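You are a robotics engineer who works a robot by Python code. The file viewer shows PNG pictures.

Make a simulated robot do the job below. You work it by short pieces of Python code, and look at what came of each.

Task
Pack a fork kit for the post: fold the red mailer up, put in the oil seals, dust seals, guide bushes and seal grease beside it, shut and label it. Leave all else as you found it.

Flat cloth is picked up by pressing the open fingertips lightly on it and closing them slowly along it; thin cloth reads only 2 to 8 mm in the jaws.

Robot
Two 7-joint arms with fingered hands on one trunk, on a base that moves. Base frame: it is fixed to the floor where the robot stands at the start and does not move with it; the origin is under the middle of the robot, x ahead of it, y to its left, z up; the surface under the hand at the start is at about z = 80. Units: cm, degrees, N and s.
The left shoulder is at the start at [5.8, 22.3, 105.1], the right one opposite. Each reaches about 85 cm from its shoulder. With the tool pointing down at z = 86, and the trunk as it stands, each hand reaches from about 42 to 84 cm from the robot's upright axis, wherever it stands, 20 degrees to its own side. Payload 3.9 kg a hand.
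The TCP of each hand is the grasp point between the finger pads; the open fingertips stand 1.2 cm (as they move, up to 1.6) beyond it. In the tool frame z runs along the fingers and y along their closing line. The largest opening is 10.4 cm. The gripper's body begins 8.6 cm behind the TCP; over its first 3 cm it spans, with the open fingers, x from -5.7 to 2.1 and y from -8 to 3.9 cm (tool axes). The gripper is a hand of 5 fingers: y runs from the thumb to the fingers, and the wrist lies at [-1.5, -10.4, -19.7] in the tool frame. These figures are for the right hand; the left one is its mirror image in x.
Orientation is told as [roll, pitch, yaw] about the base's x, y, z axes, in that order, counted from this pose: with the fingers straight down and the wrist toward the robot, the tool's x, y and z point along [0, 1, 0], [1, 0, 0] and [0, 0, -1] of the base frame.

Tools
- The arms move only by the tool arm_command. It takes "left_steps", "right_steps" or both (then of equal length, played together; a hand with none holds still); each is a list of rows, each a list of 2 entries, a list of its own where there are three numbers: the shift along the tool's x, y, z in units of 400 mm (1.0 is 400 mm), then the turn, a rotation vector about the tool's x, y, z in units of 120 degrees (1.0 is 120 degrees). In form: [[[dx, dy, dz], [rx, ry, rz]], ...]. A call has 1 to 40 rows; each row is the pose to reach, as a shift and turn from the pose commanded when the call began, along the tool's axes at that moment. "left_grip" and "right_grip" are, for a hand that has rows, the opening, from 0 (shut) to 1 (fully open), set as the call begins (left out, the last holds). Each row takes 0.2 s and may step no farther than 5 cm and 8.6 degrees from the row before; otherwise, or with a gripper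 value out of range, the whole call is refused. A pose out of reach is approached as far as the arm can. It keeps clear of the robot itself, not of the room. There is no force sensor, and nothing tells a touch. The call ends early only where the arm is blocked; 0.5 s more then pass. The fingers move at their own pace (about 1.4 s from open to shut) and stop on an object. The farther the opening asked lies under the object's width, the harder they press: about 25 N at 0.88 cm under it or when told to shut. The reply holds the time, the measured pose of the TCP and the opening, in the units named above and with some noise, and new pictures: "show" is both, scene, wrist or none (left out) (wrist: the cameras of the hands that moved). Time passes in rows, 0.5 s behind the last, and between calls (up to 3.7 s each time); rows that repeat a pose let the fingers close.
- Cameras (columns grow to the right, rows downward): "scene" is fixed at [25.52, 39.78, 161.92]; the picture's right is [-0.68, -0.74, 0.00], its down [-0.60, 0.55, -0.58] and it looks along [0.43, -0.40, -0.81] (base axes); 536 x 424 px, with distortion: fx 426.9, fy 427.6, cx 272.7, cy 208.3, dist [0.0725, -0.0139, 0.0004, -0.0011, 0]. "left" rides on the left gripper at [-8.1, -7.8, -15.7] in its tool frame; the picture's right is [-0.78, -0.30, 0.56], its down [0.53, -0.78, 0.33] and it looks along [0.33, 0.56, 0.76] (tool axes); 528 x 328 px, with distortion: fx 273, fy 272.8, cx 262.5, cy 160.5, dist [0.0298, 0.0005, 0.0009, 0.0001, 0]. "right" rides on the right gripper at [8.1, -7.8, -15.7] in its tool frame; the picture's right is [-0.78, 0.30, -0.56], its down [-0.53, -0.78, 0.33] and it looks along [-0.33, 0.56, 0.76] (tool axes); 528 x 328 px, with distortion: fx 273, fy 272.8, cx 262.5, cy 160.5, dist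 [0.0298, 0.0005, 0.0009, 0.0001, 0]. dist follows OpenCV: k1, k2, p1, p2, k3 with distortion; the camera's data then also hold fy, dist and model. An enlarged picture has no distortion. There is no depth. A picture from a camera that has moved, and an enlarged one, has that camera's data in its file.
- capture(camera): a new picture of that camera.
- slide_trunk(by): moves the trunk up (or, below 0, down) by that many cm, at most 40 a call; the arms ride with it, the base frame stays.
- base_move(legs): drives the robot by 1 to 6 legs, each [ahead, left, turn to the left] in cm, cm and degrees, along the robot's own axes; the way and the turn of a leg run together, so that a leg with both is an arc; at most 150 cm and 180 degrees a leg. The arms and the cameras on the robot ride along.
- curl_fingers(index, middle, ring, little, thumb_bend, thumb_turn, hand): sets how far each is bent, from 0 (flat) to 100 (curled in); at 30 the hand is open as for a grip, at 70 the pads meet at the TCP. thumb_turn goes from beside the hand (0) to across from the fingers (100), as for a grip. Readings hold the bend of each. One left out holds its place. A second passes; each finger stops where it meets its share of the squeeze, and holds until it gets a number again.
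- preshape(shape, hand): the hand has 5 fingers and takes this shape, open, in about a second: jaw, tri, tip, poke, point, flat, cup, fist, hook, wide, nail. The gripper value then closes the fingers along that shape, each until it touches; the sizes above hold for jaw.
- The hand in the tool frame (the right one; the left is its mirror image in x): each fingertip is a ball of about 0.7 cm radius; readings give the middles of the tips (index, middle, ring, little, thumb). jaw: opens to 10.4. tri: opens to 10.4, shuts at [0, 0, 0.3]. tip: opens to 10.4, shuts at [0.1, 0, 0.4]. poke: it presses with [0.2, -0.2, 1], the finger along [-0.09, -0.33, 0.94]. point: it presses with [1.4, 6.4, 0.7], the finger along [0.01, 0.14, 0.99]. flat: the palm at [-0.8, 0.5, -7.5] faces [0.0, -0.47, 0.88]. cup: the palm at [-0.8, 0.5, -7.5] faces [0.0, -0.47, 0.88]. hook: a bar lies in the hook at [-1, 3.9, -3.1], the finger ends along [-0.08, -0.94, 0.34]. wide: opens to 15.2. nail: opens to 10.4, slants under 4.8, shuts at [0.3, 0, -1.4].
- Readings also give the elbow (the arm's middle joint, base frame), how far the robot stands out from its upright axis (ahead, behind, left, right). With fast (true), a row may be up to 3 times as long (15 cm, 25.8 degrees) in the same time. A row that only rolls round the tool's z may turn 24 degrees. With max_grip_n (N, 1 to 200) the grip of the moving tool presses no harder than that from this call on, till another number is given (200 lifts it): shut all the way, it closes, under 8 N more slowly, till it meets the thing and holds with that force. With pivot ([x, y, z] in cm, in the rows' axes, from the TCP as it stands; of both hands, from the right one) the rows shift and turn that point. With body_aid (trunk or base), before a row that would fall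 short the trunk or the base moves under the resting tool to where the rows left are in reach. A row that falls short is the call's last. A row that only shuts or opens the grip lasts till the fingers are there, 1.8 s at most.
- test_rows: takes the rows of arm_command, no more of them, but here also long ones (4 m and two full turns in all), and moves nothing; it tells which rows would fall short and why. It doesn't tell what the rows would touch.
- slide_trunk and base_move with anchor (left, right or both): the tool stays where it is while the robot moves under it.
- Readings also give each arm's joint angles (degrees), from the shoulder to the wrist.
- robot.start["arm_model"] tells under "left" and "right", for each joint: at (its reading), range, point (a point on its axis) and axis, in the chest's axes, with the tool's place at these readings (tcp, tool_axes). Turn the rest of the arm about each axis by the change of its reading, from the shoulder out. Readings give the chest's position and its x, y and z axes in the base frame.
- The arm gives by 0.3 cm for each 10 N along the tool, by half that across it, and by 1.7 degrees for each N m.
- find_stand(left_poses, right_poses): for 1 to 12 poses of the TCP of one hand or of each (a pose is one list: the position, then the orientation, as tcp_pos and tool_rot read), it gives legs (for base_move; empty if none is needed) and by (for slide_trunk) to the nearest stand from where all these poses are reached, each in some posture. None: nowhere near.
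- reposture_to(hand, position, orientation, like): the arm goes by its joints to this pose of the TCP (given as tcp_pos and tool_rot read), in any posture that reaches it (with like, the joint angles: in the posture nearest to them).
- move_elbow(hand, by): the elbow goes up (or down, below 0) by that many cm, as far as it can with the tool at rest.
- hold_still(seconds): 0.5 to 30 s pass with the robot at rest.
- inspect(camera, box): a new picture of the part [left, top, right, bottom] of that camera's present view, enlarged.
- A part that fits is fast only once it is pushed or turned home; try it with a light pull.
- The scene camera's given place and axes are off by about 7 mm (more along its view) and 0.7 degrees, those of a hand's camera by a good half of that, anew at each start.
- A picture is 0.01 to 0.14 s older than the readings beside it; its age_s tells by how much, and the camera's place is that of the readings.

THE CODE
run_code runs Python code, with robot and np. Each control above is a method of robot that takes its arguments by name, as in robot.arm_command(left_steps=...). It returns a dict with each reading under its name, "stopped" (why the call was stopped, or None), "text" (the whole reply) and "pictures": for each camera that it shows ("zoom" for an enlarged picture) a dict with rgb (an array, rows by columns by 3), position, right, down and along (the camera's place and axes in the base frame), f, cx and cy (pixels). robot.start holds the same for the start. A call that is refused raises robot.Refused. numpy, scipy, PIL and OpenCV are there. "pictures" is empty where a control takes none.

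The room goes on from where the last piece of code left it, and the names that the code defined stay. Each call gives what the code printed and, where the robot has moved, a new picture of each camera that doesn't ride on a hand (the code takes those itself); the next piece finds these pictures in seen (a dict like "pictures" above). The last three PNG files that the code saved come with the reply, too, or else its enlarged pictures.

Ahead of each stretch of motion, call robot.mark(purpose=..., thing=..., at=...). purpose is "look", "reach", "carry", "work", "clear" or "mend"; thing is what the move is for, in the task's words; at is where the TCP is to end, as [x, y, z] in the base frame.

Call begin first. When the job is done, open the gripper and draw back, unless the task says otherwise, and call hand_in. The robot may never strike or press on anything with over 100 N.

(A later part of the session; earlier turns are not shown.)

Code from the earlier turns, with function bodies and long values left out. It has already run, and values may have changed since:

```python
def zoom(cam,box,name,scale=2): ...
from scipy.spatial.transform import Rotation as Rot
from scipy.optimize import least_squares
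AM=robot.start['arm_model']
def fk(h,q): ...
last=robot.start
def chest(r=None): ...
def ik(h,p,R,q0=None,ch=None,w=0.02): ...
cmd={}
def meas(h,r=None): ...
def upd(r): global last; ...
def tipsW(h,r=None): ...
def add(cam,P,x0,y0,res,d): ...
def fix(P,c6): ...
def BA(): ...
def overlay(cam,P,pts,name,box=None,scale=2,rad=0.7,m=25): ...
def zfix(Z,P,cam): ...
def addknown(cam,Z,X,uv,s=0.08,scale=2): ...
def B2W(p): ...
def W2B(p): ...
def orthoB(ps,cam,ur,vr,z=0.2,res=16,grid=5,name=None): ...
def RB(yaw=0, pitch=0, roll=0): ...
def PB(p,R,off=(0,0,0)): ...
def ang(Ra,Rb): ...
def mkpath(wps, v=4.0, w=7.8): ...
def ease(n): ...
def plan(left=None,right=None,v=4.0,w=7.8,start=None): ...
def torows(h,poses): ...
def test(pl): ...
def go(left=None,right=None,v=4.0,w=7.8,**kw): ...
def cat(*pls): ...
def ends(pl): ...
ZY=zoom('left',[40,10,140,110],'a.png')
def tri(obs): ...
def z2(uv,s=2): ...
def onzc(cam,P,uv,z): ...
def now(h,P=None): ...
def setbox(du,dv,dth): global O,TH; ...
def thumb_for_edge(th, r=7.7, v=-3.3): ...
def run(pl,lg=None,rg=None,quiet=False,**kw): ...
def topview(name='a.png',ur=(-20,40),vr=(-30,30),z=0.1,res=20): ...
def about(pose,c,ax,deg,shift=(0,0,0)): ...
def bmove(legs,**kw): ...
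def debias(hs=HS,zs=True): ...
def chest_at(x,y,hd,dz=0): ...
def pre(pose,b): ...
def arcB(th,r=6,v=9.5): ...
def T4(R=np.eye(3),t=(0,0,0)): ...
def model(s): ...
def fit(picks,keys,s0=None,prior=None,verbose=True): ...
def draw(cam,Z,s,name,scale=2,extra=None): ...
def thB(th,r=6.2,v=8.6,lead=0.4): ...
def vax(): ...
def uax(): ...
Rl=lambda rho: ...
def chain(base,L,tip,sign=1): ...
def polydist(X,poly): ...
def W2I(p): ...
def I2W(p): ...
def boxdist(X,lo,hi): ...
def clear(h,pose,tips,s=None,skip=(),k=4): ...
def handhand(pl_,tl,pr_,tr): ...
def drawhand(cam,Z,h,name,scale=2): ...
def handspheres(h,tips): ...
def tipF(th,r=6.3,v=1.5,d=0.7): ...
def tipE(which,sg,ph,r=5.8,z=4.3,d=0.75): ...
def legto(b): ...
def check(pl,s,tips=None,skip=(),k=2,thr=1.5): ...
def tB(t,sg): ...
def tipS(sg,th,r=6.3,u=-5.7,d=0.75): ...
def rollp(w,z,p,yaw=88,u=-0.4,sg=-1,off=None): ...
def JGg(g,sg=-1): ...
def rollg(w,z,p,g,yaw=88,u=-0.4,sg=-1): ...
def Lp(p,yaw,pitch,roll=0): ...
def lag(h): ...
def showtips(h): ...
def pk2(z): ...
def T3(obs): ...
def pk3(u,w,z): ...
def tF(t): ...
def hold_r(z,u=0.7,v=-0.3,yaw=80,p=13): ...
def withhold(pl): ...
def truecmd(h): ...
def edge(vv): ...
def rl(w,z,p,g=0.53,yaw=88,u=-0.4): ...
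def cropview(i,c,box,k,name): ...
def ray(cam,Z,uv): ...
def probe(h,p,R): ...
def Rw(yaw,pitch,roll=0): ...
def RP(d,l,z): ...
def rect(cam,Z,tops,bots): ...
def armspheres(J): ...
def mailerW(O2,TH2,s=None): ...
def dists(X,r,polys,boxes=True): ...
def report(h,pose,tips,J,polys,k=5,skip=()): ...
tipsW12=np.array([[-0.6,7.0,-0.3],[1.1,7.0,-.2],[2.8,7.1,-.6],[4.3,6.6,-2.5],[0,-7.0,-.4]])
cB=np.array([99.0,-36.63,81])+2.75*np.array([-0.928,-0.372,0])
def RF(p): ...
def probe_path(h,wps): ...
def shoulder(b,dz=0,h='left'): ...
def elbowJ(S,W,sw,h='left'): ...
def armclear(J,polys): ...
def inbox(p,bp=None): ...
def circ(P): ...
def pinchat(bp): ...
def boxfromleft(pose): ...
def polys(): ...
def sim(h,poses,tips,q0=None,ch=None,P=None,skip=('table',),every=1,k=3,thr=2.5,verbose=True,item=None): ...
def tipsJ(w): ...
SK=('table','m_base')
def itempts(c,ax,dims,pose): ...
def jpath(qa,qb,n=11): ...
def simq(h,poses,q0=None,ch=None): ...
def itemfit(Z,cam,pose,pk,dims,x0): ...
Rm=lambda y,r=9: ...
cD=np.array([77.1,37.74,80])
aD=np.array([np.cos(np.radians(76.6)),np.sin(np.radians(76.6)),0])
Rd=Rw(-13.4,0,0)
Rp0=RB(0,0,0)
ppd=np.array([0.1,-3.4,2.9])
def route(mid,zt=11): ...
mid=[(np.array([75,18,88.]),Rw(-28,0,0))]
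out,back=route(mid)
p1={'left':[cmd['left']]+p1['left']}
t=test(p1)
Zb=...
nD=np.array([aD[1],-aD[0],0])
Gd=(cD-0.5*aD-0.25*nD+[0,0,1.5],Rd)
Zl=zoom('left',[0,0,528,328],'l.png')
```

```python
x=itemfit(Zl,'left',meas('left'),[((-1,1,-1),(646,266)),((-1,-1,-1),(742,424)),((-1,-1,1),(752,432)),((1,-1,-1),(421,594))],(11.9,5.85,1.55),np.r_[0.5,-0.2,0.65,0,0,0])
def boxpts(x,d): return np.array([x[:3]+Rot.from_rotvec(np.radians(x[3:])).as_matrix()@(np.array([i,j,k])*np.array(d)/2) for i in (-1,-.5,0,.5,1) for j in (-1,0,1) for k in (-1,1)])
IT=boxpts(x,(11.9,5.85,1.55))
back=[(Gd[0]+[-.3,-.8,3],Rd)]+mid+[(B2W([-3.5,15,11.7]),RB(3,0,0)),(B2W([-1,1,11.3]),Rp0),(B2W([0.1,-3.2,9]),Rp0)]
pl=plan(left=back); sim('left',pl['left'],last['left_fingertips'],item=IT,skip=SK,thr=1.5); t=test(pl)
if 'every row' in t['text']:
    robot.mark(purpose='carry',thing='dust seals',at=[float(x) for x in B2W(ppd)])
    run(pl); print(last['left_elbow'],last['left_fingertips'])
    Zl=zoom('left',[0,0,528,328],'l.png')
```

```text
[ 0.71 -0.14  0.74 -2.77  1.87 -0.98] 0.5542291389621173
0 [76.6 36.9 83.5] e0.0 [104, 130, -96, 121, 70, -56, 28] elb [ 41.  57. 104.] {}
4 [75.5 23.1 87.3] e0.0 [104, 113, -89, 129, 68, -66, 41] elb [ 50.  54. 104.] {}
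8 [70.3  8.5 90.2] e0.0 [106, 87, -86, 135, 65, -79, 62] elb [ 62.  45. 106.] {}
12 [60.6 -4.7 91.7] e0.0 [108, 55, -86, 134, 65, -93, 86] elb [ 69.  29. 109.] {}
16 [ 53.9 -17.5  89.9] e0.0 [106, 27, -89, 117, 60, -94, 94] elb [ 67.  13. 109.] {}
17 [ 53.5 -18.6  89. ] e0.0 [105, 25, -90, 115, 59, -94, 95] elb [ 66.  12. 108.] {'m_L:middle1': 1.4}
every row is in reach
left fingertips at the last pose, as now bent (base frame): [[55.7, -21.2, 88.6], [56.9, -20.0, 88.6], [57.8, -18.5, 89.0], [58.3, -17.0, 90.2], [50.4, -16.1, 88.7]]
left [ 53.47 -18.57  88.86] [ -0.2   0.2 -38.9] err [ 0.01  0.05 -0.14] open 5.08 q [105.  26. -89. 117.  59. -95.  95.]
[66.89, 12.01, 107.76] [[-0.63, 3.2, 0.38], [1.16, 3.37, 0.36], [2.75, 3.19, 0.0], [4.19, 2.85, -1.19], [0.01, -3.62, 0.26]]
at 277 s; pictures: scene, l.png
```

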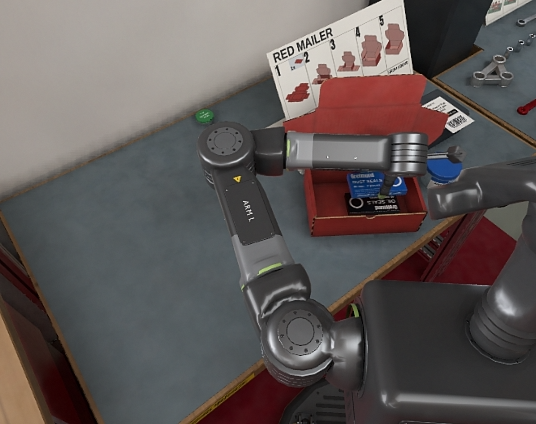

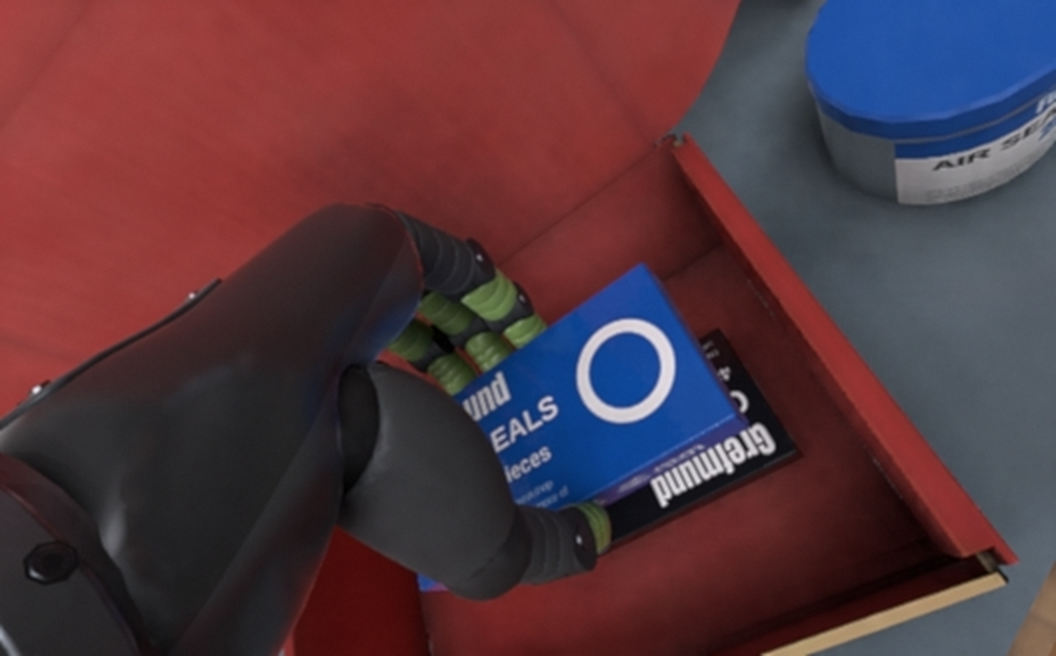

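```python
ppd=np.array([0.2,-3.6,3.12])
run(plan(left=[(B2W([0.2,-3.55,5.5]),Rp0),(B2W(ppd),Rp0)],v=2.2)); showtips('left')
Zl=zoom('left',[0,0,528,328],'l.png')
RG=Rw(-68.2,3,-12); G1=(cB+[0,0,0.45]-0.6*np.array([0.928,0.372,0]),RG)
Pw=(np.array([91,3,88.]),Rw(-72,3,-8))
out=[(B2W([0.2,-3.6,7.5]),Rp0),(B2W([-1,0,11]),RB(-3,0,0)),(B2W([-3.5,14,11]),RB(-15,0,0)),(np.array([76,6,89.]),Rw(-66,2,-3)),Pw]
p1=plan(left=out); q=sim('left',p1['left'],tipsJ(7),skip=SK,thr=2)
x0,y0,h0=last['robot x, y, heading']
for S2 in [(27.5,9,-73),(27.5,7,-70),(26.5,7,-78)]:
    qq=q.copy()
    for t in np.linspace(0,1,8)[1:]:
        b=np.array([x0,y0,h0])*(1-t)+np.array(S2)*t; qq,e,J=ik('left',*Pw,qq,chest_at(*b))
    print(S2,qq.round(0),J[3].round(0),J[1].round(1))
    w=[(np.array([97.5,-10,86.]),Rw(-72,3,-12)),(np.array([97,-25,85.]),RG),(G1[0]+[0,0.3,3.2],RG),G1]
    p2=plan(left=w,start={'left':Pw}); sim('left',p2['left'],tipsW12,qq,chest_at(*S2),skip=SK,thr=4,k=4)
```

```text
left [ 53.14 -18.88  83.18] [ -0.1   0.2 -38.9] err [-0.15  0.11  0.06] open 5.08 q [ 99.  25. -94. 116.  51. -92.  98.]
[[3.21, -4.24, 2.79], [3.19, -2.5, 2.82], [3.16, -0.81, 3.2], [2.87, 0.58, 4.35], [-3.59, -3.73, 2.87]] open 5.08
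0 [ 53.3 -19.   85.2] e0.0 [101, 25, -92, 116, 54, -92, 97] elb [ 66.  11. 106.] {'m_B:middle1': 0.9, 'm_L:middle1': 0.9}
1 [ 53.4 -18.7  88.5] e0.0 [104, 26, -89, 116, 58, -94, 94] elb [ 66.  12. 108.] {'m_L:middle1': 1.3, 'm_B:middle2': 1.7}
4 [58.3 -7.6 91. ] e0.0 [106, 53, -85, 133, 64, -86, 77] elb [ 69.  27. 108.] {'m_F:thumb3': 1.6, 'm_il:ring3': 1.9}
5 [60.6 -4.  91. ] e0.0 [106, 63, -84, 135, 66, -80, 67] elb [ 68.  33. 107.] {'m_il:index3': 1.4, 'm_sl:middle3': 1.5}
8 [70.5  4.4 89.8] e0.0 [102, 87, -85, 125, 81, -60, 25] elb [ 62.  45. 106.] {}
12 [86.5  4.8 88.2] e0.0 [98, 75, -85, 81, 110, -58, -22] elb [ 66.  39. 105.] {}
14 [91.  3. 88.] e0.0 [97, 65, -83, 62, 115, -63, -34] elb [ 68.  34. 105.] {}
(27.5, 9, -73) [ 97. 129. -87. 104. 117. -58. -29.] [ 70.  36. 106.] [ 49.8  10.1 105.3]
0 [92.1  1.6 87.7] e0.0 [97, 126, -87, 101, 117, -58, -29] elb [ 71.  35. 106.] {}
3 [97.2 -7.7 86.2] e0.0 [97, 107, -90, 85, 119, -56, -27] elb [ 78.  27. 106.] {'wall:little2': 3.2}
4 [ 97.5 -11.1  85.9] e0.0 [96, 102, -90, 82, 118, -54, -24] elb [ 79.  24. 106.] {'wall:little2': 2.6}
5 [ 97.4 -14.7  85.6] e0.0 [96, 98, -90, 81, 115, -52, -20] elb [ 80.  22. 106.] {'wall:little2': 2.3}
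6 [ 97.3 -18.5  85.3] e0.0 [96, 93, -90, 79, 112, -50, -15] elb [ 81.  19. 105.] {'wall:little2': 2.0, 'board:cam': 3.2}
7 [ 97.1 -22.2  85.1] e0.0 [96, 87, -90, 76, 110, -49, -11] elb [ 82.  16. 105.] {'wall:little2': 1.7, 'board:cam': 2.2}
8 [ 96.9 -26.   85. ] e0.0 [96, 81, -90, 72, 108, -48, -8] elb [ 83.  13. 105.] {'wall:little3': 1.5, 'board:cam': 2.4}
9 [ 96.6 -30.5  84.9] e0.0 [97, 74, -90, 65, 107, -48, -7] elb [ 83.   9. 105.] {'wall:little3': 1.4, 'board:cam': 2.5}
10 [ 96.1 -34.8  84.8] e0.0 [97, 66, -90, 57, 107, -48, -7] elb [ 82.   4. 105.] {'wall:little3': 1.4, 'board:fore': 2.1}
11 [ 95.9 -37.4  84.7] e0.0 [97, 61, -90, 51, 108, -49, -8] elb [ 81.   1. 104.] {'board:fore': 0.4, 'wall:little3': 1.4}
12 [ 95.9 -37.8  83.1] e0.0 [95, 60, -90, 50, 109, -47, -9] elb [ 81.   1. 104.] {'board:fore': 0.6, 'wall:little3': 1.4, 'leg:cam': 3.9}
13 [ 95.9 -37.9  81.4] e0.0 [92, 59, -89, 49, 110, -46, -11] elb [ 81.   1. 103.] {'board:fore': 1.0, 'wall:little3': 1.4, 'leg:cam': 3.4}
(27.5, 7, -70) [ 97. 127. -87. 103. 118. -59. -30.] [ 69.  36. 106.] [ 49.7   9.3 105.3]
0 [92.1  1.6 87.7] e0.0 [97, 124, -87, 101, 118, -58, -30] elb [ 71.  35. 106.] {}
3 [97.2 -7.7 86.2] e0.0 [97, 105, -89, 85, 119, -56, -28] elb [ 78.  27. 106.] {'wall:little2': 3.2}
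4 [ 97.5 -11.1  85.9] e0.0 [96, 100, -90, 82, 118, -54, -25] elb [ 79.  24. 106.] {'wall:little2': 2.6}
5 [ 97.4 -14.7  85.6] e0.0 [96, 96, -89, 81, 116, -52, -21] elb [ 80.  22. 105.] {'wall:little2': 2.3}
6 [ 97.3 -18.5  85.3] e0.0 [96, 91, -89, 79, 113, -51, -16] elb [ 81.  19. 105.] {'wall:little2': 2.0, 'board:cam': 3.2}
7 [ 97.1 -22.2  85.1] e0.0 [96, 85, -90, 76, 110, -49, -12] elb [ 82.  16. 105.] {'wall:little2': 1.7, 'board:cam': 2.2}
8 [ 96.9 -26.   85. ] e0.0 [96, 80, -90, 73, 108, -48, -9] elb [ 82.  13. 105.] {'wall:little3': 1.5, 'board:cam': 2.4}
9 [ 96.6 -30.5  84.9] e0.0 [97, 72, -90, 66, 107, -48, -7] elb [ 83.   9. 105.] {'wall:little3': 1.4, 'board:cam': 2.5}
10 [ 96.1 -34.8  84.8] e0.0 [97, 65, -90, 59, 107, -48, -7] elb [ 82.   4. 105.] {'wall:little3': 1.4, 'board:fore': 2.1}
11 [ 95.9 -37.4  84.7] e0.0 [97, 60, -90, 53, 107, -49, -8] elb [ 82.   1. 104.] {'board:fore': 0.5, 'wall:little3': 1.4}
12 [ 95.9 -37.8  83.1] e0.0 [95, 59, -90, 52, 108, -47, -9] elb [ 81.   1. 104.] {'board:fore': 0.7, 'wall:little3': 1.4, 'leg:cam': 3.9}
13 [ 95.9 -37.9  81.4] e0.0 [93, 58, -90, 51, 109, -45, -10] elb [ 81.   1. 103.] {'board:fore': 1.1, 'wall:little3': 1.4, 'leg:cam': 3.4}
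(26.5, 7, -78) [102. 137. -88. 100. 118. -64. -35.] [ 67.  33. 105.] [ 48.8   6.1 105.3]
0 [92.1  1.6 87.7] e0.0 [102, 134, -88, 97, 118, -64, -34] elb [ 69.  32. 105.] {}
3 [97.2 -7.7 86.2] e0.0 [102, 116, -92, 83, 119, -60, -32] elb [ 76.  25. 105.] {'wall:little2': 3.2}
4 [ 97.5 -11.1  85.9] e0.0 [102, 111, -93, 81, 118, -58, -29] elb [ 77.  22. 105.] {'wall:little2': 2.6}
5 [ 97.4 -14.7  85.6] e0.0 [101, 107, -94, 80, 117, -55, -25] elb [ 78.  20. 105.] {'wall:little2': 2.3}
6 [ 97.3 -18.5  85.3] e0.0 [101, 102, -94, 79, 115, -52, -20] elb [ 80.  18. 105.] {'wall:little2': 2.0, 'board:cam': 3.2}
7 [ 97.1 -22.2  85.1] e0.0 [100, 97, -94, 77, 113, -50, -16] elb [ 80.  15. 105.] {'wall:little2': 1.7, 'board:cam': 2.2}
8 [ 96.9 -26.   85. ] e0.0 [100, 92, -94, 74, 111, -49, -12] elb [ 81.  12. 105.] {'wall:little3': 1.5, 'board:cam': 2.4}
9 [ 96.6 -30.5  84.9] e0.0 [100, 85, -94, 69, 110, -48, -10] elb [ 82.   8. 105.] {'wall:little3': 1.4, 'board:cam': 2.5}
10 [ 96.1 -34.8  84.8] e0.0 [100, 78, -95, 62, 110, -48, -9] elb [ 82.   4. 105.] {'wall:little3': 1.4, 'board:fore': 1.8}
11 [ 95.9 -37.4  84.7] e0.0 [99, 73, -94, 58, 110, -48, -9] elb [ 81.   1. 105.] {'board:fore': 0.2, 'wall:little3': 1.4}
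12 [ 95.9 -37.8  83.1] e0.0 [97, 72, -95, 56, 112, -46, -10] elb [ 81.   1. 105.] {'board:fore': 0.3, 'wall:little3': 1.4, 'leg:cam': 3.9}
13 [ 95.9 -37.9  81.4] e0.0 [95, 71, -95, 56, 114, -44, -12] elb [ 81.   0. 104.] {'board:fore': 0.7, 'wall:little3': 1.4, 'leg:cam': 3.4}
at 278 s; pictures: scene, l.png
```

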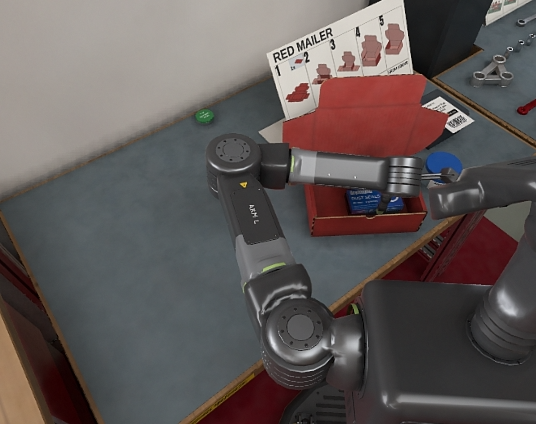

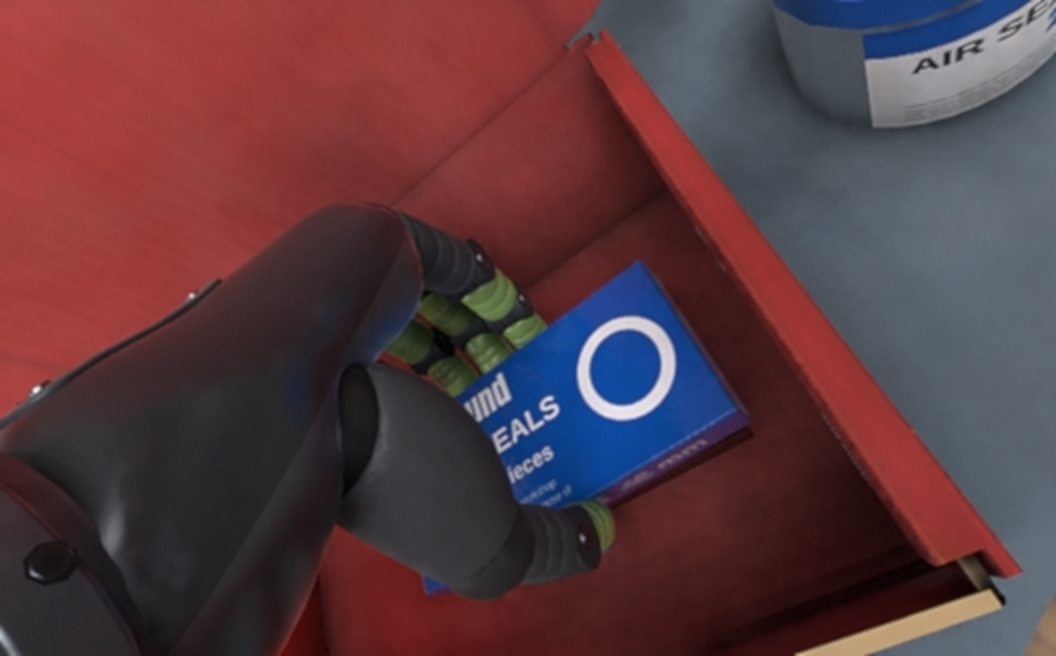

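```python
def armspheres(J):
    S=[];r=[];nm=[]
    if np.any(J[2]):
        u=(J[2]-J[1])/np.linalg.norm(J[2]-J[1]); f=(J[4]-J[5])/np.linalg.norm(J[4]-J[5])
    else:
        u=(J[3]-J[1])/np.linalg.norm(J[3]-J[1]); f=(J[3]-J[5])/np.linalg.norm(J[3]-J[5])
    for t in np.linspace(0,30,11): S.append(J[1]+u*t); r.append(5.8 if t<10 else 4.8); nm.append('upper')
    S.append(J[3]); r.append(5.6); nm.append('elbow')
    for t in np.linspace(0,28,15): S.append(J[5]+f*t); r.append(4.8 if t>19 else 3.9); nm.append('fore')
    return np.array(S),np.array(r),nm
x0,y0,h0=last['robot x, y, heading']
for zz in (80,84,88):
  for xx in (8,2,-6):
    wps=[(RF([35,-28,88]),Rw(h0+85,25,0)),(RF([xx+22,-30,zz]),Rw(h0+100,45,0))]+[(RF([xx,-y,zz]),Rw(h0+118,62,0)) for y in np.arange(26,0,-1.0)]
    s=probe_path('right',wps); 
    import re; m=re.search(r'\(row (\d+): ([^;]*)',s); print(zz,xx,(26-(int(m.group(1))-3),m.group(2)) if m else s)
```

```text
80 8 every row is in reach
80 2 (13, "the arm would meet the robot's body")
80 -6 (13, "the arm would meet the robot's body")
84 8 (15, "the arm would meet the robot's body")
84 2 (15, "the arm would meet the robot's body")
84 -6 (14, "the arm would meet the robot's body")
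88 8 (16, "the arm would meet the robot's body")
88 2 (17, 'joint 4 at its end (1 is at the shoulder)')
88 -6 (19, 'joint 4 at its end (1 is at the shoulder)')
at 278 s; pictures: scene
```

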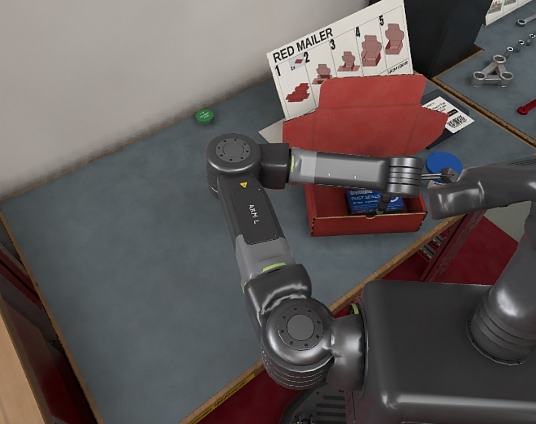

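```python
POL=polys(); res=[]
qn=np.array([68,52,-35,51,77,-59,-9.])
for S2 in [(27.5,9,-73),(27.5,5,-70),(28.5,7,-70),(26.5,5,-72)]:
    ch=chest_at(*S2)
    for yw,pit,rol in [(-68,3,-12),(-76,3,-12),(-76,3,-17),(-80,3,-14),(-72,3,-20)]:
        R=Rw(yw,pit,rol); p=cB+[0,0,0.45]-0.5*np.array([0.928,0.372,0]); o=[]
        for dz in (0,2.7):
            q,e,J=ik('left',p+[0,0,dz],R,qn,ch); o.append((round(e,1),int(q[3]),int(J[3][2]),report('left',(p+[0,0,dz],R),tipsW12,J,POL,3,SK)))
        print(S2,(yw,pit,rol),o)
```

```text
(27.5, 9, -73) (-68, 3, -12) [(np.float64(0.0), 48, 96, {'wall:little3': 1.3, 'board:fore': 2.6, 'leg:cam': 3.5}), (np.float64(0.0), 49, 97, {'wall:little3': 1.3, 'board:fore': 2.1, 'm_wl:elbow': 3.9})]
(27.5, 9, -73) (-76, 3, -12) [(np.float64(0.0), 39, 97, {'board:fore': 1.6, 'wall:little2': 1.8, 'm_wl:elbow': 2.0}), (np.float64(0.0), 41, 98, {'board:fore': 1.2, 'wall:little2': 1.8, 'm_wl:elbow': 2.2})]
(27.5, 9, -73) (-76, 3, -17) [(np.float64(0.0), 31, 97, {'m_wl:elbow': 0.7, 'wall:wrist': 0.7, 'board:fore': 1.1}), (np.float64(0.0), 33, 98, {'wall:wrist': 0.7, 'board:fore': 0.8, 'm_wl:elbow': 1.0})]
(27.5, 9, -73) (-80, 3, -14) [(np.float64(0.0), 30, 98, {'m_wl:elbow': 0.2, 'board:fore': 0.6, 'wall:wrist': 0.7}), (np.float64(0.0), 31, 99, {'board:fore': 0.2, 'm_wl:elbow': 0.5, 'wall:wrist': 0.7})]
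(27.5, 9, -73) (-72, 3, -20) [(np.float64(0.0), 33, 97, {'wall:wrist': 0.7, 'm_wl:elbow': 1.3, 'board:fore': 1.8}), (np.float64(0.0), 35, 98, {'wall:wrist': 0.7, 'board:fore': 1.5, 'm_wl:elbow': 1.6})]
(27.5, 5, -70) (-68, 3, -12) [(np.float64(0.0), 56, 95, {'wall:little3': 1.3, 'board:fore': 3.1, 'leg:cam': 3.5}), (np.float64(0.0), 57, 96, {'wall:little3': 1.3, 'board:fore': 2.7, 'leg:cam': 4.4})]
(27.5, 5, -70) (-76, 3, -12) [(np.float64(0.0), 48, 96, {'wall:little2': 1.8, 'board:fore': 2.5, 'm_wl:elbow': 3.1}), (np.float64(0.0), 49, 97, {'wall:little2': 1.8, 'board:fore': 2.0, 'm_wl:elbow': 3.2})]
(27.5, 5, -70) (-76, 3, -17) [(np.float64(0.0), 42, 96, {'wall:wrist': 0.7, 'm_wl:elbow': 2.1, 'board:fore': 2.3}), (np.float64(0.0), 43, 97, {'wall:wrist': 0.7, 'board:fore': 1.9, 'm_wl:elbow': 2.3})]
(27.5, 5, -70) (-80, 3, -14) [(np.float64(0.0), 41, 96, {'wall:wrist': 0.7, 'm_wl:elbow': 1.7, 'board:fore': 1.9}), (np.float64(0.0), 42, 97, {'wall:wrist': 0.7, 'board:fore': 1.4, 'm_wl:elbow': 1.9})]
(27.5, 5, -70) (-72, 3, -20) [(np.float64(0.0), 43, 96, {'wall:wrist': 0.7, 'm_wl:elbow': 2.6, 'board:fore': 2.9}), (np.float64(0.0), 44, 97, {'wall:wrist': 0.7, 'board:fore': 2.5, 'm_wl:elbow': 2.8})]
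(28.5, 7, -70) (-68, 3, -12) [(np.float64(0.0), 54, 95, {'wall:little3': 1.3, 'board:fore': 3.5, 'leg:cam': 3.5}), (np.float64(0.0), 55, 96, {'wall:little3': 1.3, 'board:cam': 2.9, 'leg:cam': 4.4})]
(28.5, 7, -70) (-76, 3, -12) [(np.float64(0.0), 47, 96, {'wall:little2': 1.8, 'board:fore': 2.8, 'm_wl:elbow': 3.7}), (np.float64(0.0), 48, 97, {'wall:little2': 1.8, 'board:fore': 2.4, 'm_wl:elbow': 3.8})]
(28.5, 7, -70) (-76, 3, -17) [(np.float64(0.0), 40, 96, {'wall:wrist': 0.7, 'board:fore': 2.7, 'm_wl:elbow': 2.7}), (np.float64(0.0), 41, 97, {'wall:wrist': 0.7, 'board:fore': 2.3, 'm_wl:elbow': 3.0})]
(28.5, 7, -70) (-80, 3, -14) [(np.float64(0.0), 39, 96, {'wall:wrist': 0.7, 'board:fore': 2.2, 'm_wl:elbow': 2.3}), (np.float64(0.0), 40, 97, {'wall:wrist': 0.7, 'board:fore': 1.8, 'm_wl:elbow': 2.6})]
(28.5, 7, -70) (-72, 3, -20) [(np.float64(0.0), 42, 96, {'wall:wrist': 0.7, 'm_wl:elbow': 3.2, 'board:fore': 3.3}), (np.float64(0.0), 43, 97, {'wall:wrist': 0.7, 'board:fore': 2.8, 'm_wl:elbow': 3.5})]
(26.5, 5, -72) (-68, 3, -12) [(np.float64(0.0), 54, 96, {'wall:little3': 1.3, 'board:fore': 2.6, 'leg:cam': 3.5}), (np.float64(0.0), 55, 97, {'wall:little3': 1.3, 'board:fore': 2.1, 'm_wl:elbow': 3.7})]
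(26.5, 5, -72) (-76, 3, -12) [(np.float64(0.0), 46, 96, {'board:fore': 1.8, 'wall:little2': 1.8, 'm_wl:elbow': 2.1}), (np.float64(0.0), 47, 97, {'board:fore': 1.3, 'wall:little2': 1.8, 'm_wl:elbow': 2.2})]
(26.5, 5, -72) (-76, 3, -17) [(np.float64(0.0), 39, 96, {'wall:wrist': 0.7, 'm_wl:elbow': 1.0, 'board:fore': 1.6}), (np.float64(0.0), 41, 97, {'wall:wrist': 0.7, 'board:fore': 1.1, 'm_wl:elbow': 1.2})]
(26.5, 5, -72) (-80, 3, -14) [(np.float64(0.0), 38, 97, {'m_wl:elbow': 0.6, 'wall:wrist': 0.7, 'board:fore': 1.1}), (np.float64(0.0), 40, 98, {'board:fore': 0.7, 'wall:wrist': 0.7, 'm_wl:elbow': 0.9})]
(26.5, 5, -72) (-72, 3, -20) [(np.float64(0.0), 41, 96, {'wall:wrist': 0.7, 'm_wl:elbow': 1.5, 'board:fore': 2.1}), (np.float64(0.0), 42, 97, {'wall:wrist': 0.7, 'board:fore': 1.7, 'm_wl:elbow': 1.7})]
at 278 s; pictures: none, as the robot has not moved
```

```python
def ik_elbow(h,pose,q0,dz,ch=None):
    cp,cR=ch or chest(); q=np.array(q0,float); rg=np.array(AM[h]['range']); pl=cR.T@(pose[0]-cp); Rl=cR.T@pose[1]
    z0=(cR@fk(h,q)[2][3])[2]
    for t in np.linspace(0,1,8)[1:]:
        def f(x):
            a,b,J=fk(h,x); return np.r_[a-pl,Rot.from_matrix(b@Rl.T).as_rotvec()*25,0.3*((cR@J[3])[2]-z0-dz*t),0.002*(x-q)]
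        q=least_squares(f,q,bounds=(rg[:,0],rg[:,1])).x
    return q
S2=(27.5,5,-70); ch2=chest_at(*S2)
Pw=(np.array([92.5,-3,87.5]),Rw(-70,3,-10))
out=[(B2W([0.2,-3.6,7.5]),Rp0),(B2W([-1,-0.5,11.3]),RB(-3,0,0)),(B2W([-3.5,14,11.5]),RB(-15,0,0)),(np.array([75,4.5,89.5]),Rw(-66,2,-3)),(np.array([86,2.5,88.]),Rw(-70,3,-8)),Pw]
p1=plan(left=out); qA=sim('left',p1['left'],tipsJ(7),skip=SK,thr=3)
w=[(np.array([97.2,-13,85.5]),Rw(-70,3,-12)),(np.array([97.0,-25,84.6]),RG),(G1[0]+[0,0.3,2.8],RG),G1]
p2=plan(left=w,start={'left':Pw})
for when in ('before','after','mouth'):
    qq=ik_elbow('left',Pw,qA,-8) if when=='before' else qA.copy()
    for t in np.linspace(0,1,10)[1:]:
        b=np.array([x0,y0,h0])*(1-t)+np.array(S2)*t; qq,e,J=ik('left',*Pw,qq,chest_at(*b))
    if when=='after': qq=ik_elbow('left',Pw,qq,-11,ch2)
    print(when,qq.round(0),ik('left',*Pw,qq,ch2)[2][3])
    if when=='mouth':
        qq=simq('left',p2['left'][:6],qq,ch2)[-1][0]; qq=ik_elbow('left',p2['left'][5],qq,-11,ch2); print(p2['left'][5][0],qq)
        sim('left',p2['left'][5:],tipsW12,qq,ch2,skip=SK+('wall',),thr=4,k=4)
    else: sim('left',p2['left'],tipsW12,qq,ch2,skip=SK+('wall',),thr=4,k=4)
```

```text
0 [ 53.3 -19.   85.3] e0.0 [101, 25, -92, 116, 54, -92, 97] elb [ 66.  11. 106.] {'m_L:middle1': 0.9, 'm_B:middle1': 1.0, 'm_F:thumb2': 2.0}
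1 [ 53.4 -18.6  88.9] e0.0 [104, 26, -89, 116, 58, -94, 94] elb [ 66.  12. 108.] {'m_L:middle1': 1.4, 'm_B:middle2': 1.9, 'm_F:thumb3': 2.7}
2 [ 54.5 -15.2  91.3] e0.0 [107, 33, -86, 122, 62, -94, 90] elb [ 68.  16. 109.] {'m_F:thumb3': 2.8, 'm_L:middle1': 2.8}
3 [ 56.2 -11.2  91.4] e0.0 [107, 43, -85, 129, 63, -91, 84] elb [ 69.  21. 109.] {'m_F:thumb3': 2.3}
4 [58.5 -6.9 91.5] e0.0 [106, 54, -84, 134, 65, -86, 75] elb [ 69.  28. 108.] {'m_F:thumb3': 2.1, 'm_il:ring3': 2.2, 'm_sl:ring3': 2.4}
5 [61.1 -3.3 91.5] e0.0 [106, 65, -83, 135, 68, -80, 64] elb [ 68.  34. 107.] {'m_sl:index3': 1.9, 'm_il:index3': 1.9}
8 [72.4  4.1 89.9] e0.0 [102, 86, -85, 120, 85, -59, 18] elb [ 62.  44. 106.] {}
12 [89.1  0.6 87.7] e0.0 [96, 65, -83, 68, 112, -60, -26] elb [ 68.  34. 105.] {}
14 [92.5 -3.  87.5] e0.0 [96, 54, -81, 49, 114, -64, -33] elb [ 69.  27. 105.] {}
before [  -5.   50.   68.  100.   77. -103.  -20.] [73.06 20.06 86.09]
0 [93.5 -4.4 87.1] e0.0 [-3, 51, 64, 97, 76, -101, -20] elb [74. 19. 87.] {}
4 [ 97.2 -17.7  85. ] e0.0 [18, 60, 30, 82, 74, -84, -15] elb [78. 13. 90.] {'board:cam': 3.5}
5 [ 97.1 -21.5  84.8] e0.0 [27, 59, 20, 79, 71, -82, -13] elb [79. 11. 90.] {'board:cam': 2.3}
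6 [ 97.  -25.3  84.6] e0.0 [36, 57, 12, 76, 67, -81, -11] elb [79.  8. 90.] {'board:cam': 2.6}
7 [ 96.7 -29.8  84.5] e0.0 [46, 53, 4, 71, 63, -80, -11] elb [79.  3. 91.] {'board:cam': 2.7}
8 [ 96.2 -34.3  84.4] e0.0 [55, 48, -2, 64, 58, -79, -11] elb [78. -1. 91.] {'board:cam': 2.7, 'm_wl:elbow': 3.4}
9 [ 95.9 -37.2  84.3] e0.0 [61, 45, -5, 59, 55, -77, -12] elb [78. -3. 92.] {'board:fore': 1.0, 'm_wl:elbow': 1.0}
10 [ 95.9 -37.8  83.1] e0.0 [61, 44, -6, 57, 55, -76, -13] elb [78. -4. 92.] {'m_wl:elbow': 0.6, 'board:fore': 0.9, 'leg:cam': 3.9}
11 [ 95.9 -37.9  81.5] e0.0 [59, 43, -5, 56, 55, -74, -14] elb [77. -4. 91.] {'m_wl:elbow': 0.8, 'board:fore': 1.2, 'leg:cam': 3.4}
after [ 135.  122. -102.  100.   97.  -76.  -18.] [72.44 28.97 95.81]
0 [93.5 -4.4 87.1] e0.0 [136, 120, -105, 97, 98, -74, -18] elb [74. 28. 96.] {}
4 [ 97.2 -17.7  85. ] e0.0 [135, 96, -125, 82, 108, -54, -15] elb [ 80.  19. 103.] {'board:cam': 3.5}
5 [ 97.1 -21.5  84.8] e0.0 [132, 89, -127, 79, 112, -48, -14] elb [ 81.  16. 105.] {'board:cam': 2.3}
6 [ 97.  -25.3  84.6] e0.0 [129, 82, -128, 76, 116, -44, -12] elb [ 82.  13. 107.] {'board:cam': 2.6}
7 [ 96.7 -29.8  84.5] e0.0 [123, 74, -128, 71, 121, -41, -12] elb [ 82.   9. 108.] {'board:cam': 2.7}
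8 [ 96.2 -34.3  84.4] e0.0 [119, 67, -126, 64, 125, -39, -12] elb [ 82.   4. 109.] {'board:cam': 2.7}
9 [ 95.9 -37.2  84.3] e0.0 [115, 61, -124, 59, 128, -39, -13] elb [ 82.   1. 109.] {'board:fore': 1.1}
10 [ 95.9 -37.8  83.1] e0.0 [113, 60, -123, 57, 130, -38, -14] elb [ 82.   0. 108.] {'board:fore': 0.9, 'leg:cam': 3.9}
11 [ 95.9 -37.9  81.5] e0.0 [110, 60, -123, 56, 131, -36, -16] elb [ 82.  -0. 108.] {'board:fore': 1.1, 'leg:cam': 3.4}
mouth [ 94. 121. -87. 100. 118. -55. -26.] [ 72.13  31.2  106.81]
[ 97.09 -21.53  84.78] [ 20.83  68.16  13.09  79.41  82.46 -72.08 -10.13]
0 [ 97.1 -21.5  84.8] e0.0 [21, 68, 13, 79, 82, -72, -10] elb [80. 14. 94.] {'board:cam': 2.3}
1 [ 97.  -25.3  84.6] e0.0 [34, 64, 3, 76, 77, -73, -8] elb [80. 10. 93.] {'board:cam': 2.6}
2 [ 96.7 -29.8  84.5] e0.0 [47, 59, -5, 71, 71, -74, -8] elb [80.  5. 93.] {'board:cam': 2.7}
3 [ 96.2 -34.3  84.4] e0.0 [56, 53, -11, 64, 65, -74, -9] elb [79.  1. 93.] {'board:cam': 2.7}
4 [ 95.9 -37.2  84.3] e0.0 [62, 49, -14, 59, 62, -74, -9] elb [79. -2. 93.] {'board:fore': 1.9, 'm_wl:elbow': 2.4}
5 [ 95.9 -37.8  83.1] e0.0 [62, 48, -14, 57, 62, -72, -10] elb [79. -2. 93.] {'board:fore': 1.7, 'm_wl:elbow': 1.9, 'leg:cam': 3.9}
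6 [ 95.9 -37.9  81.5] e0.0 [60, 47, -14, 56, 62, -70, -11] elb [78. -2. 92.] {'board:fore': 1.9, 'm_wl:elbow': 1.9, 'leg:cam': 3.4}
at 278 s; pictures: none, as the robot has not moved
```

```python
p1={'left':[cmd['left']]+p1['left']}; t=test(p1)
if 'every row' in t['text']:
    robot.mark(purpose='reach',thing='guide bushes',at=[float(x) for x in G1[0]])
    run(p1,lg=0.67); print(last['left_elbow'])
    Zb=zoom('scene',[255,95,455,315],'b.png'); Zl=zoom('left',[0,0,528,328],'l.png')
```

```text
every row is in reach
left fingertips at the last pose, as now bent (base frame): [[93.0, -6.2, 87.4], [94.6, -5.7, 87.1], [96.2, -5.1, 87.2], [97.6, -4.2, 88.1], [91.1, 0.3, 87.0]]
left [92.7  -2.83 87.39] [-10.3  -2.9 -70.2] err [ 0.2   0.17 -0.11] open 7.04 q [ 96.  54. -80.  50. 113. -64. -32.]
[68.58, 27.43, 104.32]
at 282 s; pictures: scene, b.png, l.png
```

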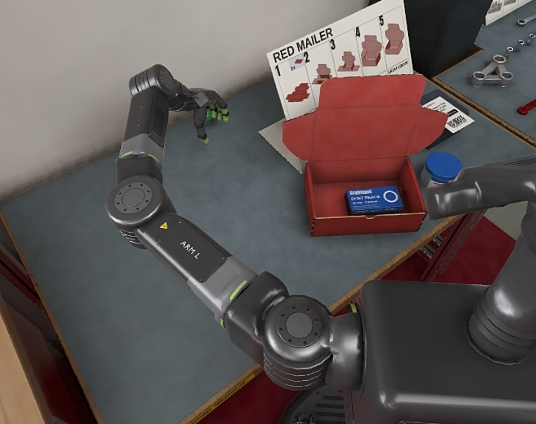

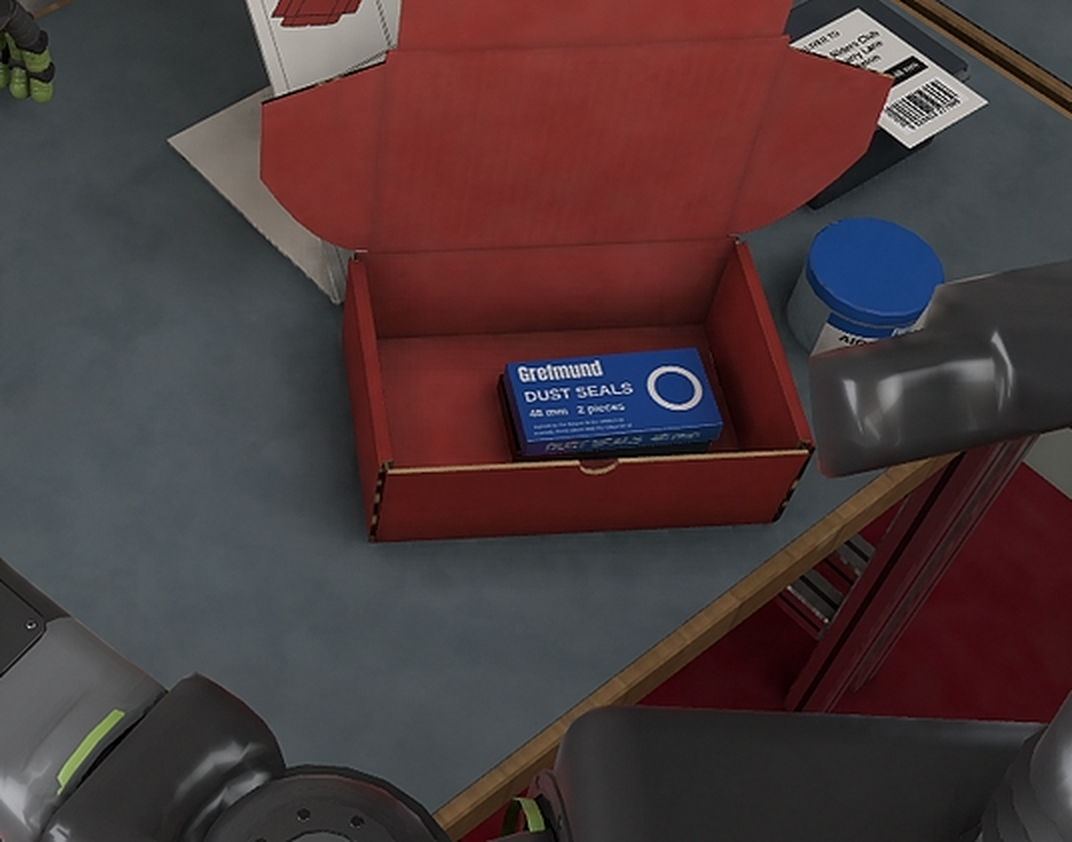

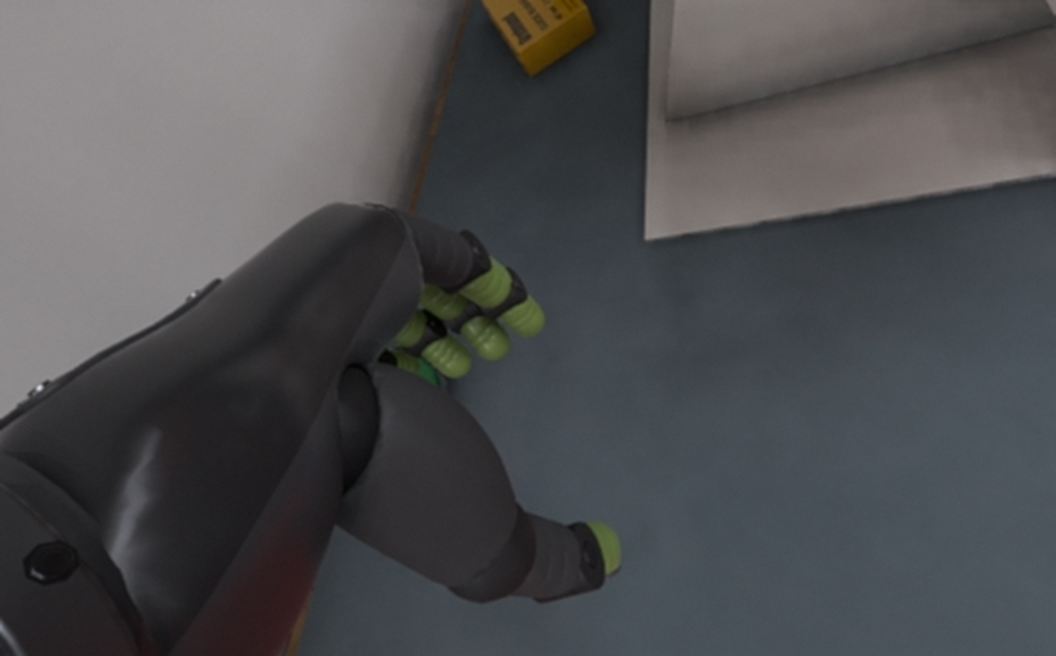

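```python
ZY2=zoom('left',[215,0,355,87],'y2.png')
Zl=zoom('left',[0,0,528,328],'l.png')
print([W2B(onzc('scene',Zb,z2(u),83.15)).round(2) for u in [(507,364),(698,348),(524,442),(724,425)]])
print('foot',onzc('left',Zl,z2((645,239)),80.3),onzc('left',Zl,z2((667,120)),80.4))
print('edge',[W2I(onzc('left',Zl,z2(u),80)) for u in [(466,3),(412,205),(290,650)]])
```

```text
[array([2.68, 2.85, 3.15]), array([ 3.23, -9.17,  3.15]), array([-3.22,  2.8 ,  3.15]), array([-2.69, -9.36,  3.15])]
foot [ 90.19 -14.85  80.3 ] [ 88.3  -22.87  80.4 ]
edge [array([ 50.27, -54.58,   0.  ]), array([ 50.01, -31.25,   0.  ]), array([49.9 , -3.81,  0.  ])]
at 282 s; pictures: y2.png, l.png
```

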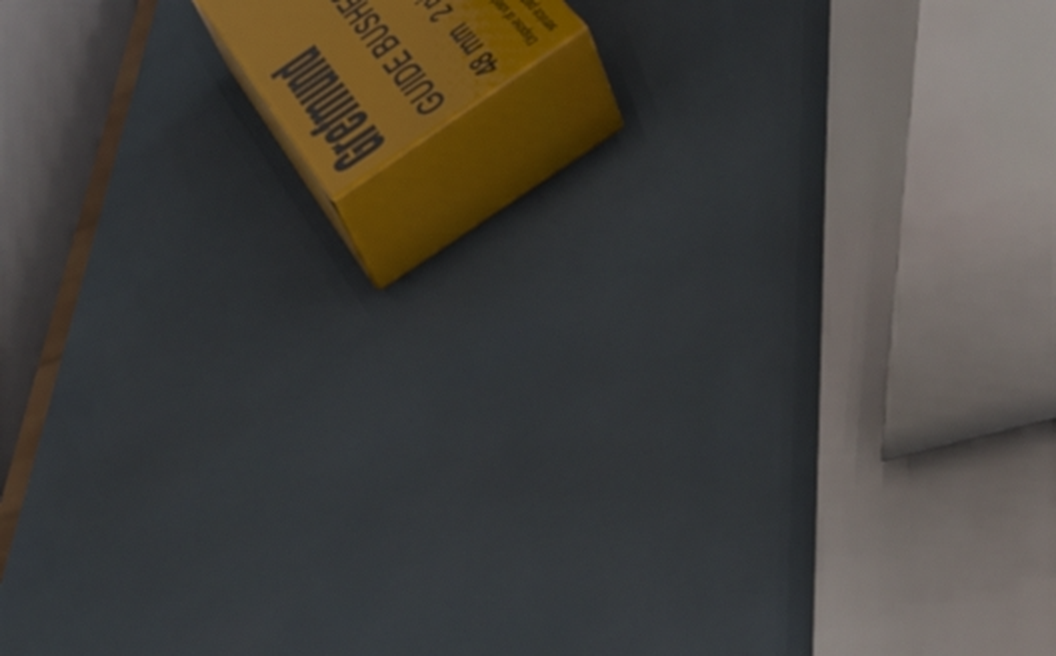

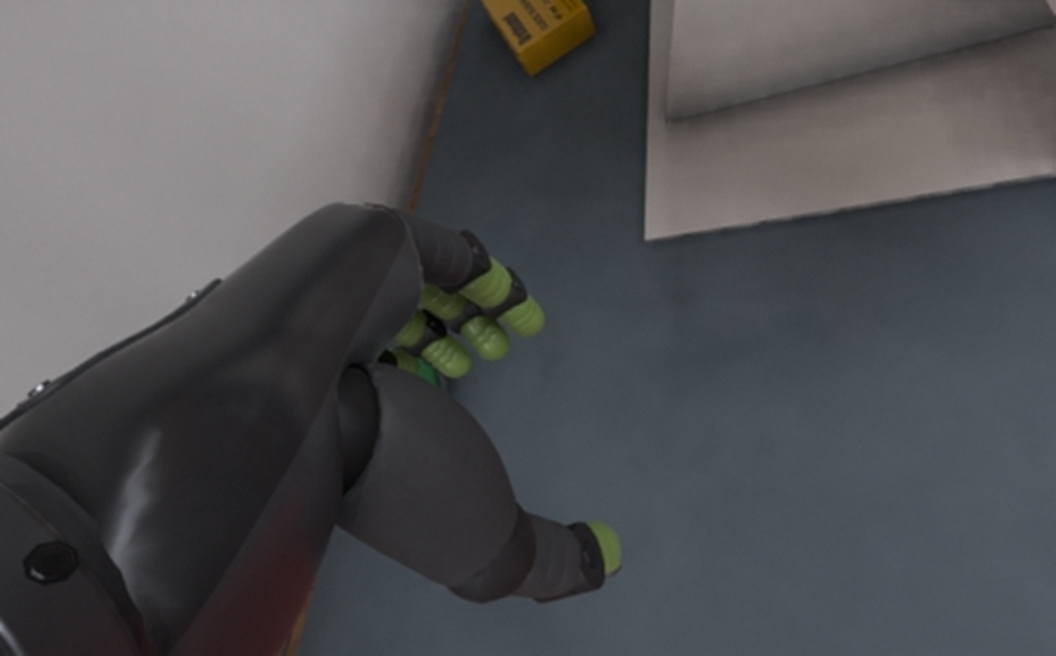

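```python
for top,bot in [((337,201),(381,289)),((586,27),(623,123))]:
    b=onzc('left',ZY2,z2(bot),80); z=min(np.arange(80.5,86,0.02),key=lambda z:np.linalg.norm(onzc('left',ZY2,z2(top),z)[:2]-b[:2])); print(b,z)
print(onzc('left',ZY2,z2((191,0)),82.1), T3([('left',ZY2,z2((337,201))),('left',ZY,z2((415,362)))]))
print(legto(S2))
r=bmove([legto(S2)],anchor='left')
cmd['left']=(truecmd('left'),cmd['left'][1]); cmd['right']=(truecmd('right'),meas('right')[1])
print(last['left_elbow'],last['chest position'],cmd['left'][0],shoulder(last['robot x, y, heading']))
```

```text
[ 97.39 -32.1   80.  ] 82.0199999999997
[ 92.4  -34.27  80.  ] 82.0199999999997
[101.25 -41.17  82.1 ] [ 97.44 -32.34  81.9 ]
[12.399505692384153, 4.661641898226391, -25.0]
base [27.06, 4.82, -70.4]
left [92.41 -2.79 87.79] [-10.1  -3.4 -69.9] err [-0.09  0.21  0.29] open 7.04 q [ 94. 122. -86. 101. 119. -55. -26.]
right [ 18.89 -40.9   97.4 ] [  0.3 -15.5 -13.2] err [0.59 0.14 0.37] open 0.0 q [108.  86. -81. 126. 116. -53. -19.]
[71.98, 31.15, 106.48] [27.58, 3.26, 105.93] [92.32 -2.97 87.72] [ 49.74   7.24 104.94]
at 287 s; pictures: scene
```

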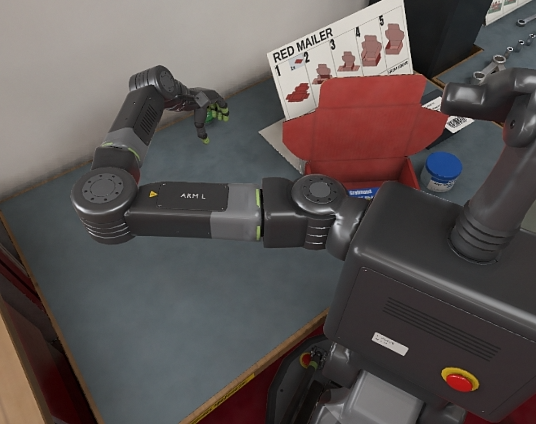

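```python
cmd['left']=(cmd['left'][0],meas('left')[1])
cB=np.array([96.95,-38.0,81]); sB=np.array([0.92,0.393,0]); RG=Rw(-67.5,3,-12); G1=(cB+[0,0,0.45]-0.7*sB,RG)
r=upd(robot.preshape(shape='wide',hand='left')); print(last['left_fingertips'],last['left_opening'])
w=[(np.array([97.0,-13,85.6]),Rw(-70,3,-12)),(np.array([97.0,-23,84.8]),RG)]
p2=plan(left=w); sim('left',p2['left'],tipsW12,skip=SK,thr=4,k=4); t=test(p2)
if 'every row' in t['text']:
    run(p2,lg=0.86); print(last['left_elbow'],last['left_fingertips'],last['left_opening'])
    Zl=zoom('left',[0,0,528,328],'l.png'); Zs=zoom('scene',[180,20,340,160],'s.png')
```

```text
[[-0.63, 8.05, -1.37], [1.09, 8.29, -1.28], [2.78, 8.12, -1.54], [4.42, 7.48, -3.53], [0.0, -8.32, -1.35]] 15.02
0 [93.8 -5.  87.2] e0.0 [94, 117, -86, 97, 118, -54, -25] elb [ 74.  30. 106.] {}
2 [ 97.  -12.6  85.6] e0.0 [93, 102, -87, 85, 117, -53, -23] elb [ 79.  23. 106.] {'wall:little2': 2.9}
3 [ 97.  -16.7  85.2] e0.0 [92, 97, -86, 84, 114, -51, -17] elb [ 80.  20. 105.] {'wall:little2': 2.4}
4 [ 97.  -21.   84.9] e0.0 [92, 91, -86, 81, 110, -49, -12] elb [ 81.  17. 105.] {'wall:little3': 1.9, 'board:cam': 2.1}
5 [ 97.  -23.   84.8] e0.0 [93, 88, -86, 79, 108, -49, -9] elb [ 82.  15. 105.] {'wall:little3': 1.7, 'board:cam': 2.2}
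every row is in reach
left fingertips at the last pose, as now bent (base frame): [[99.8, -30.5, 86.7], [101.3, -30.0, 86.2], [102.9, -29.3, 86.0], [104.5, -27.8, 87.6], [94.1, -15.1, 85.7]]
left [ 96.77 -23.27  84.79] [-12.   -3.1 -67.6] err [-0.23 -0.27 -0.01] open 13.06 q [ 89.  88. -82.  80. 108. -48.  -9.]
[81.73, 15.1, 104.65] [[-0.64, 7.22, -0.56], [1.16, 7.2, -0.48], [2.77, 7.32, -0.82], [4.29, 6.92, -2.96], [0.0, -7.29, -0.6]] 13.06
at 290 s; pictures: scene, l.png, s.png
```

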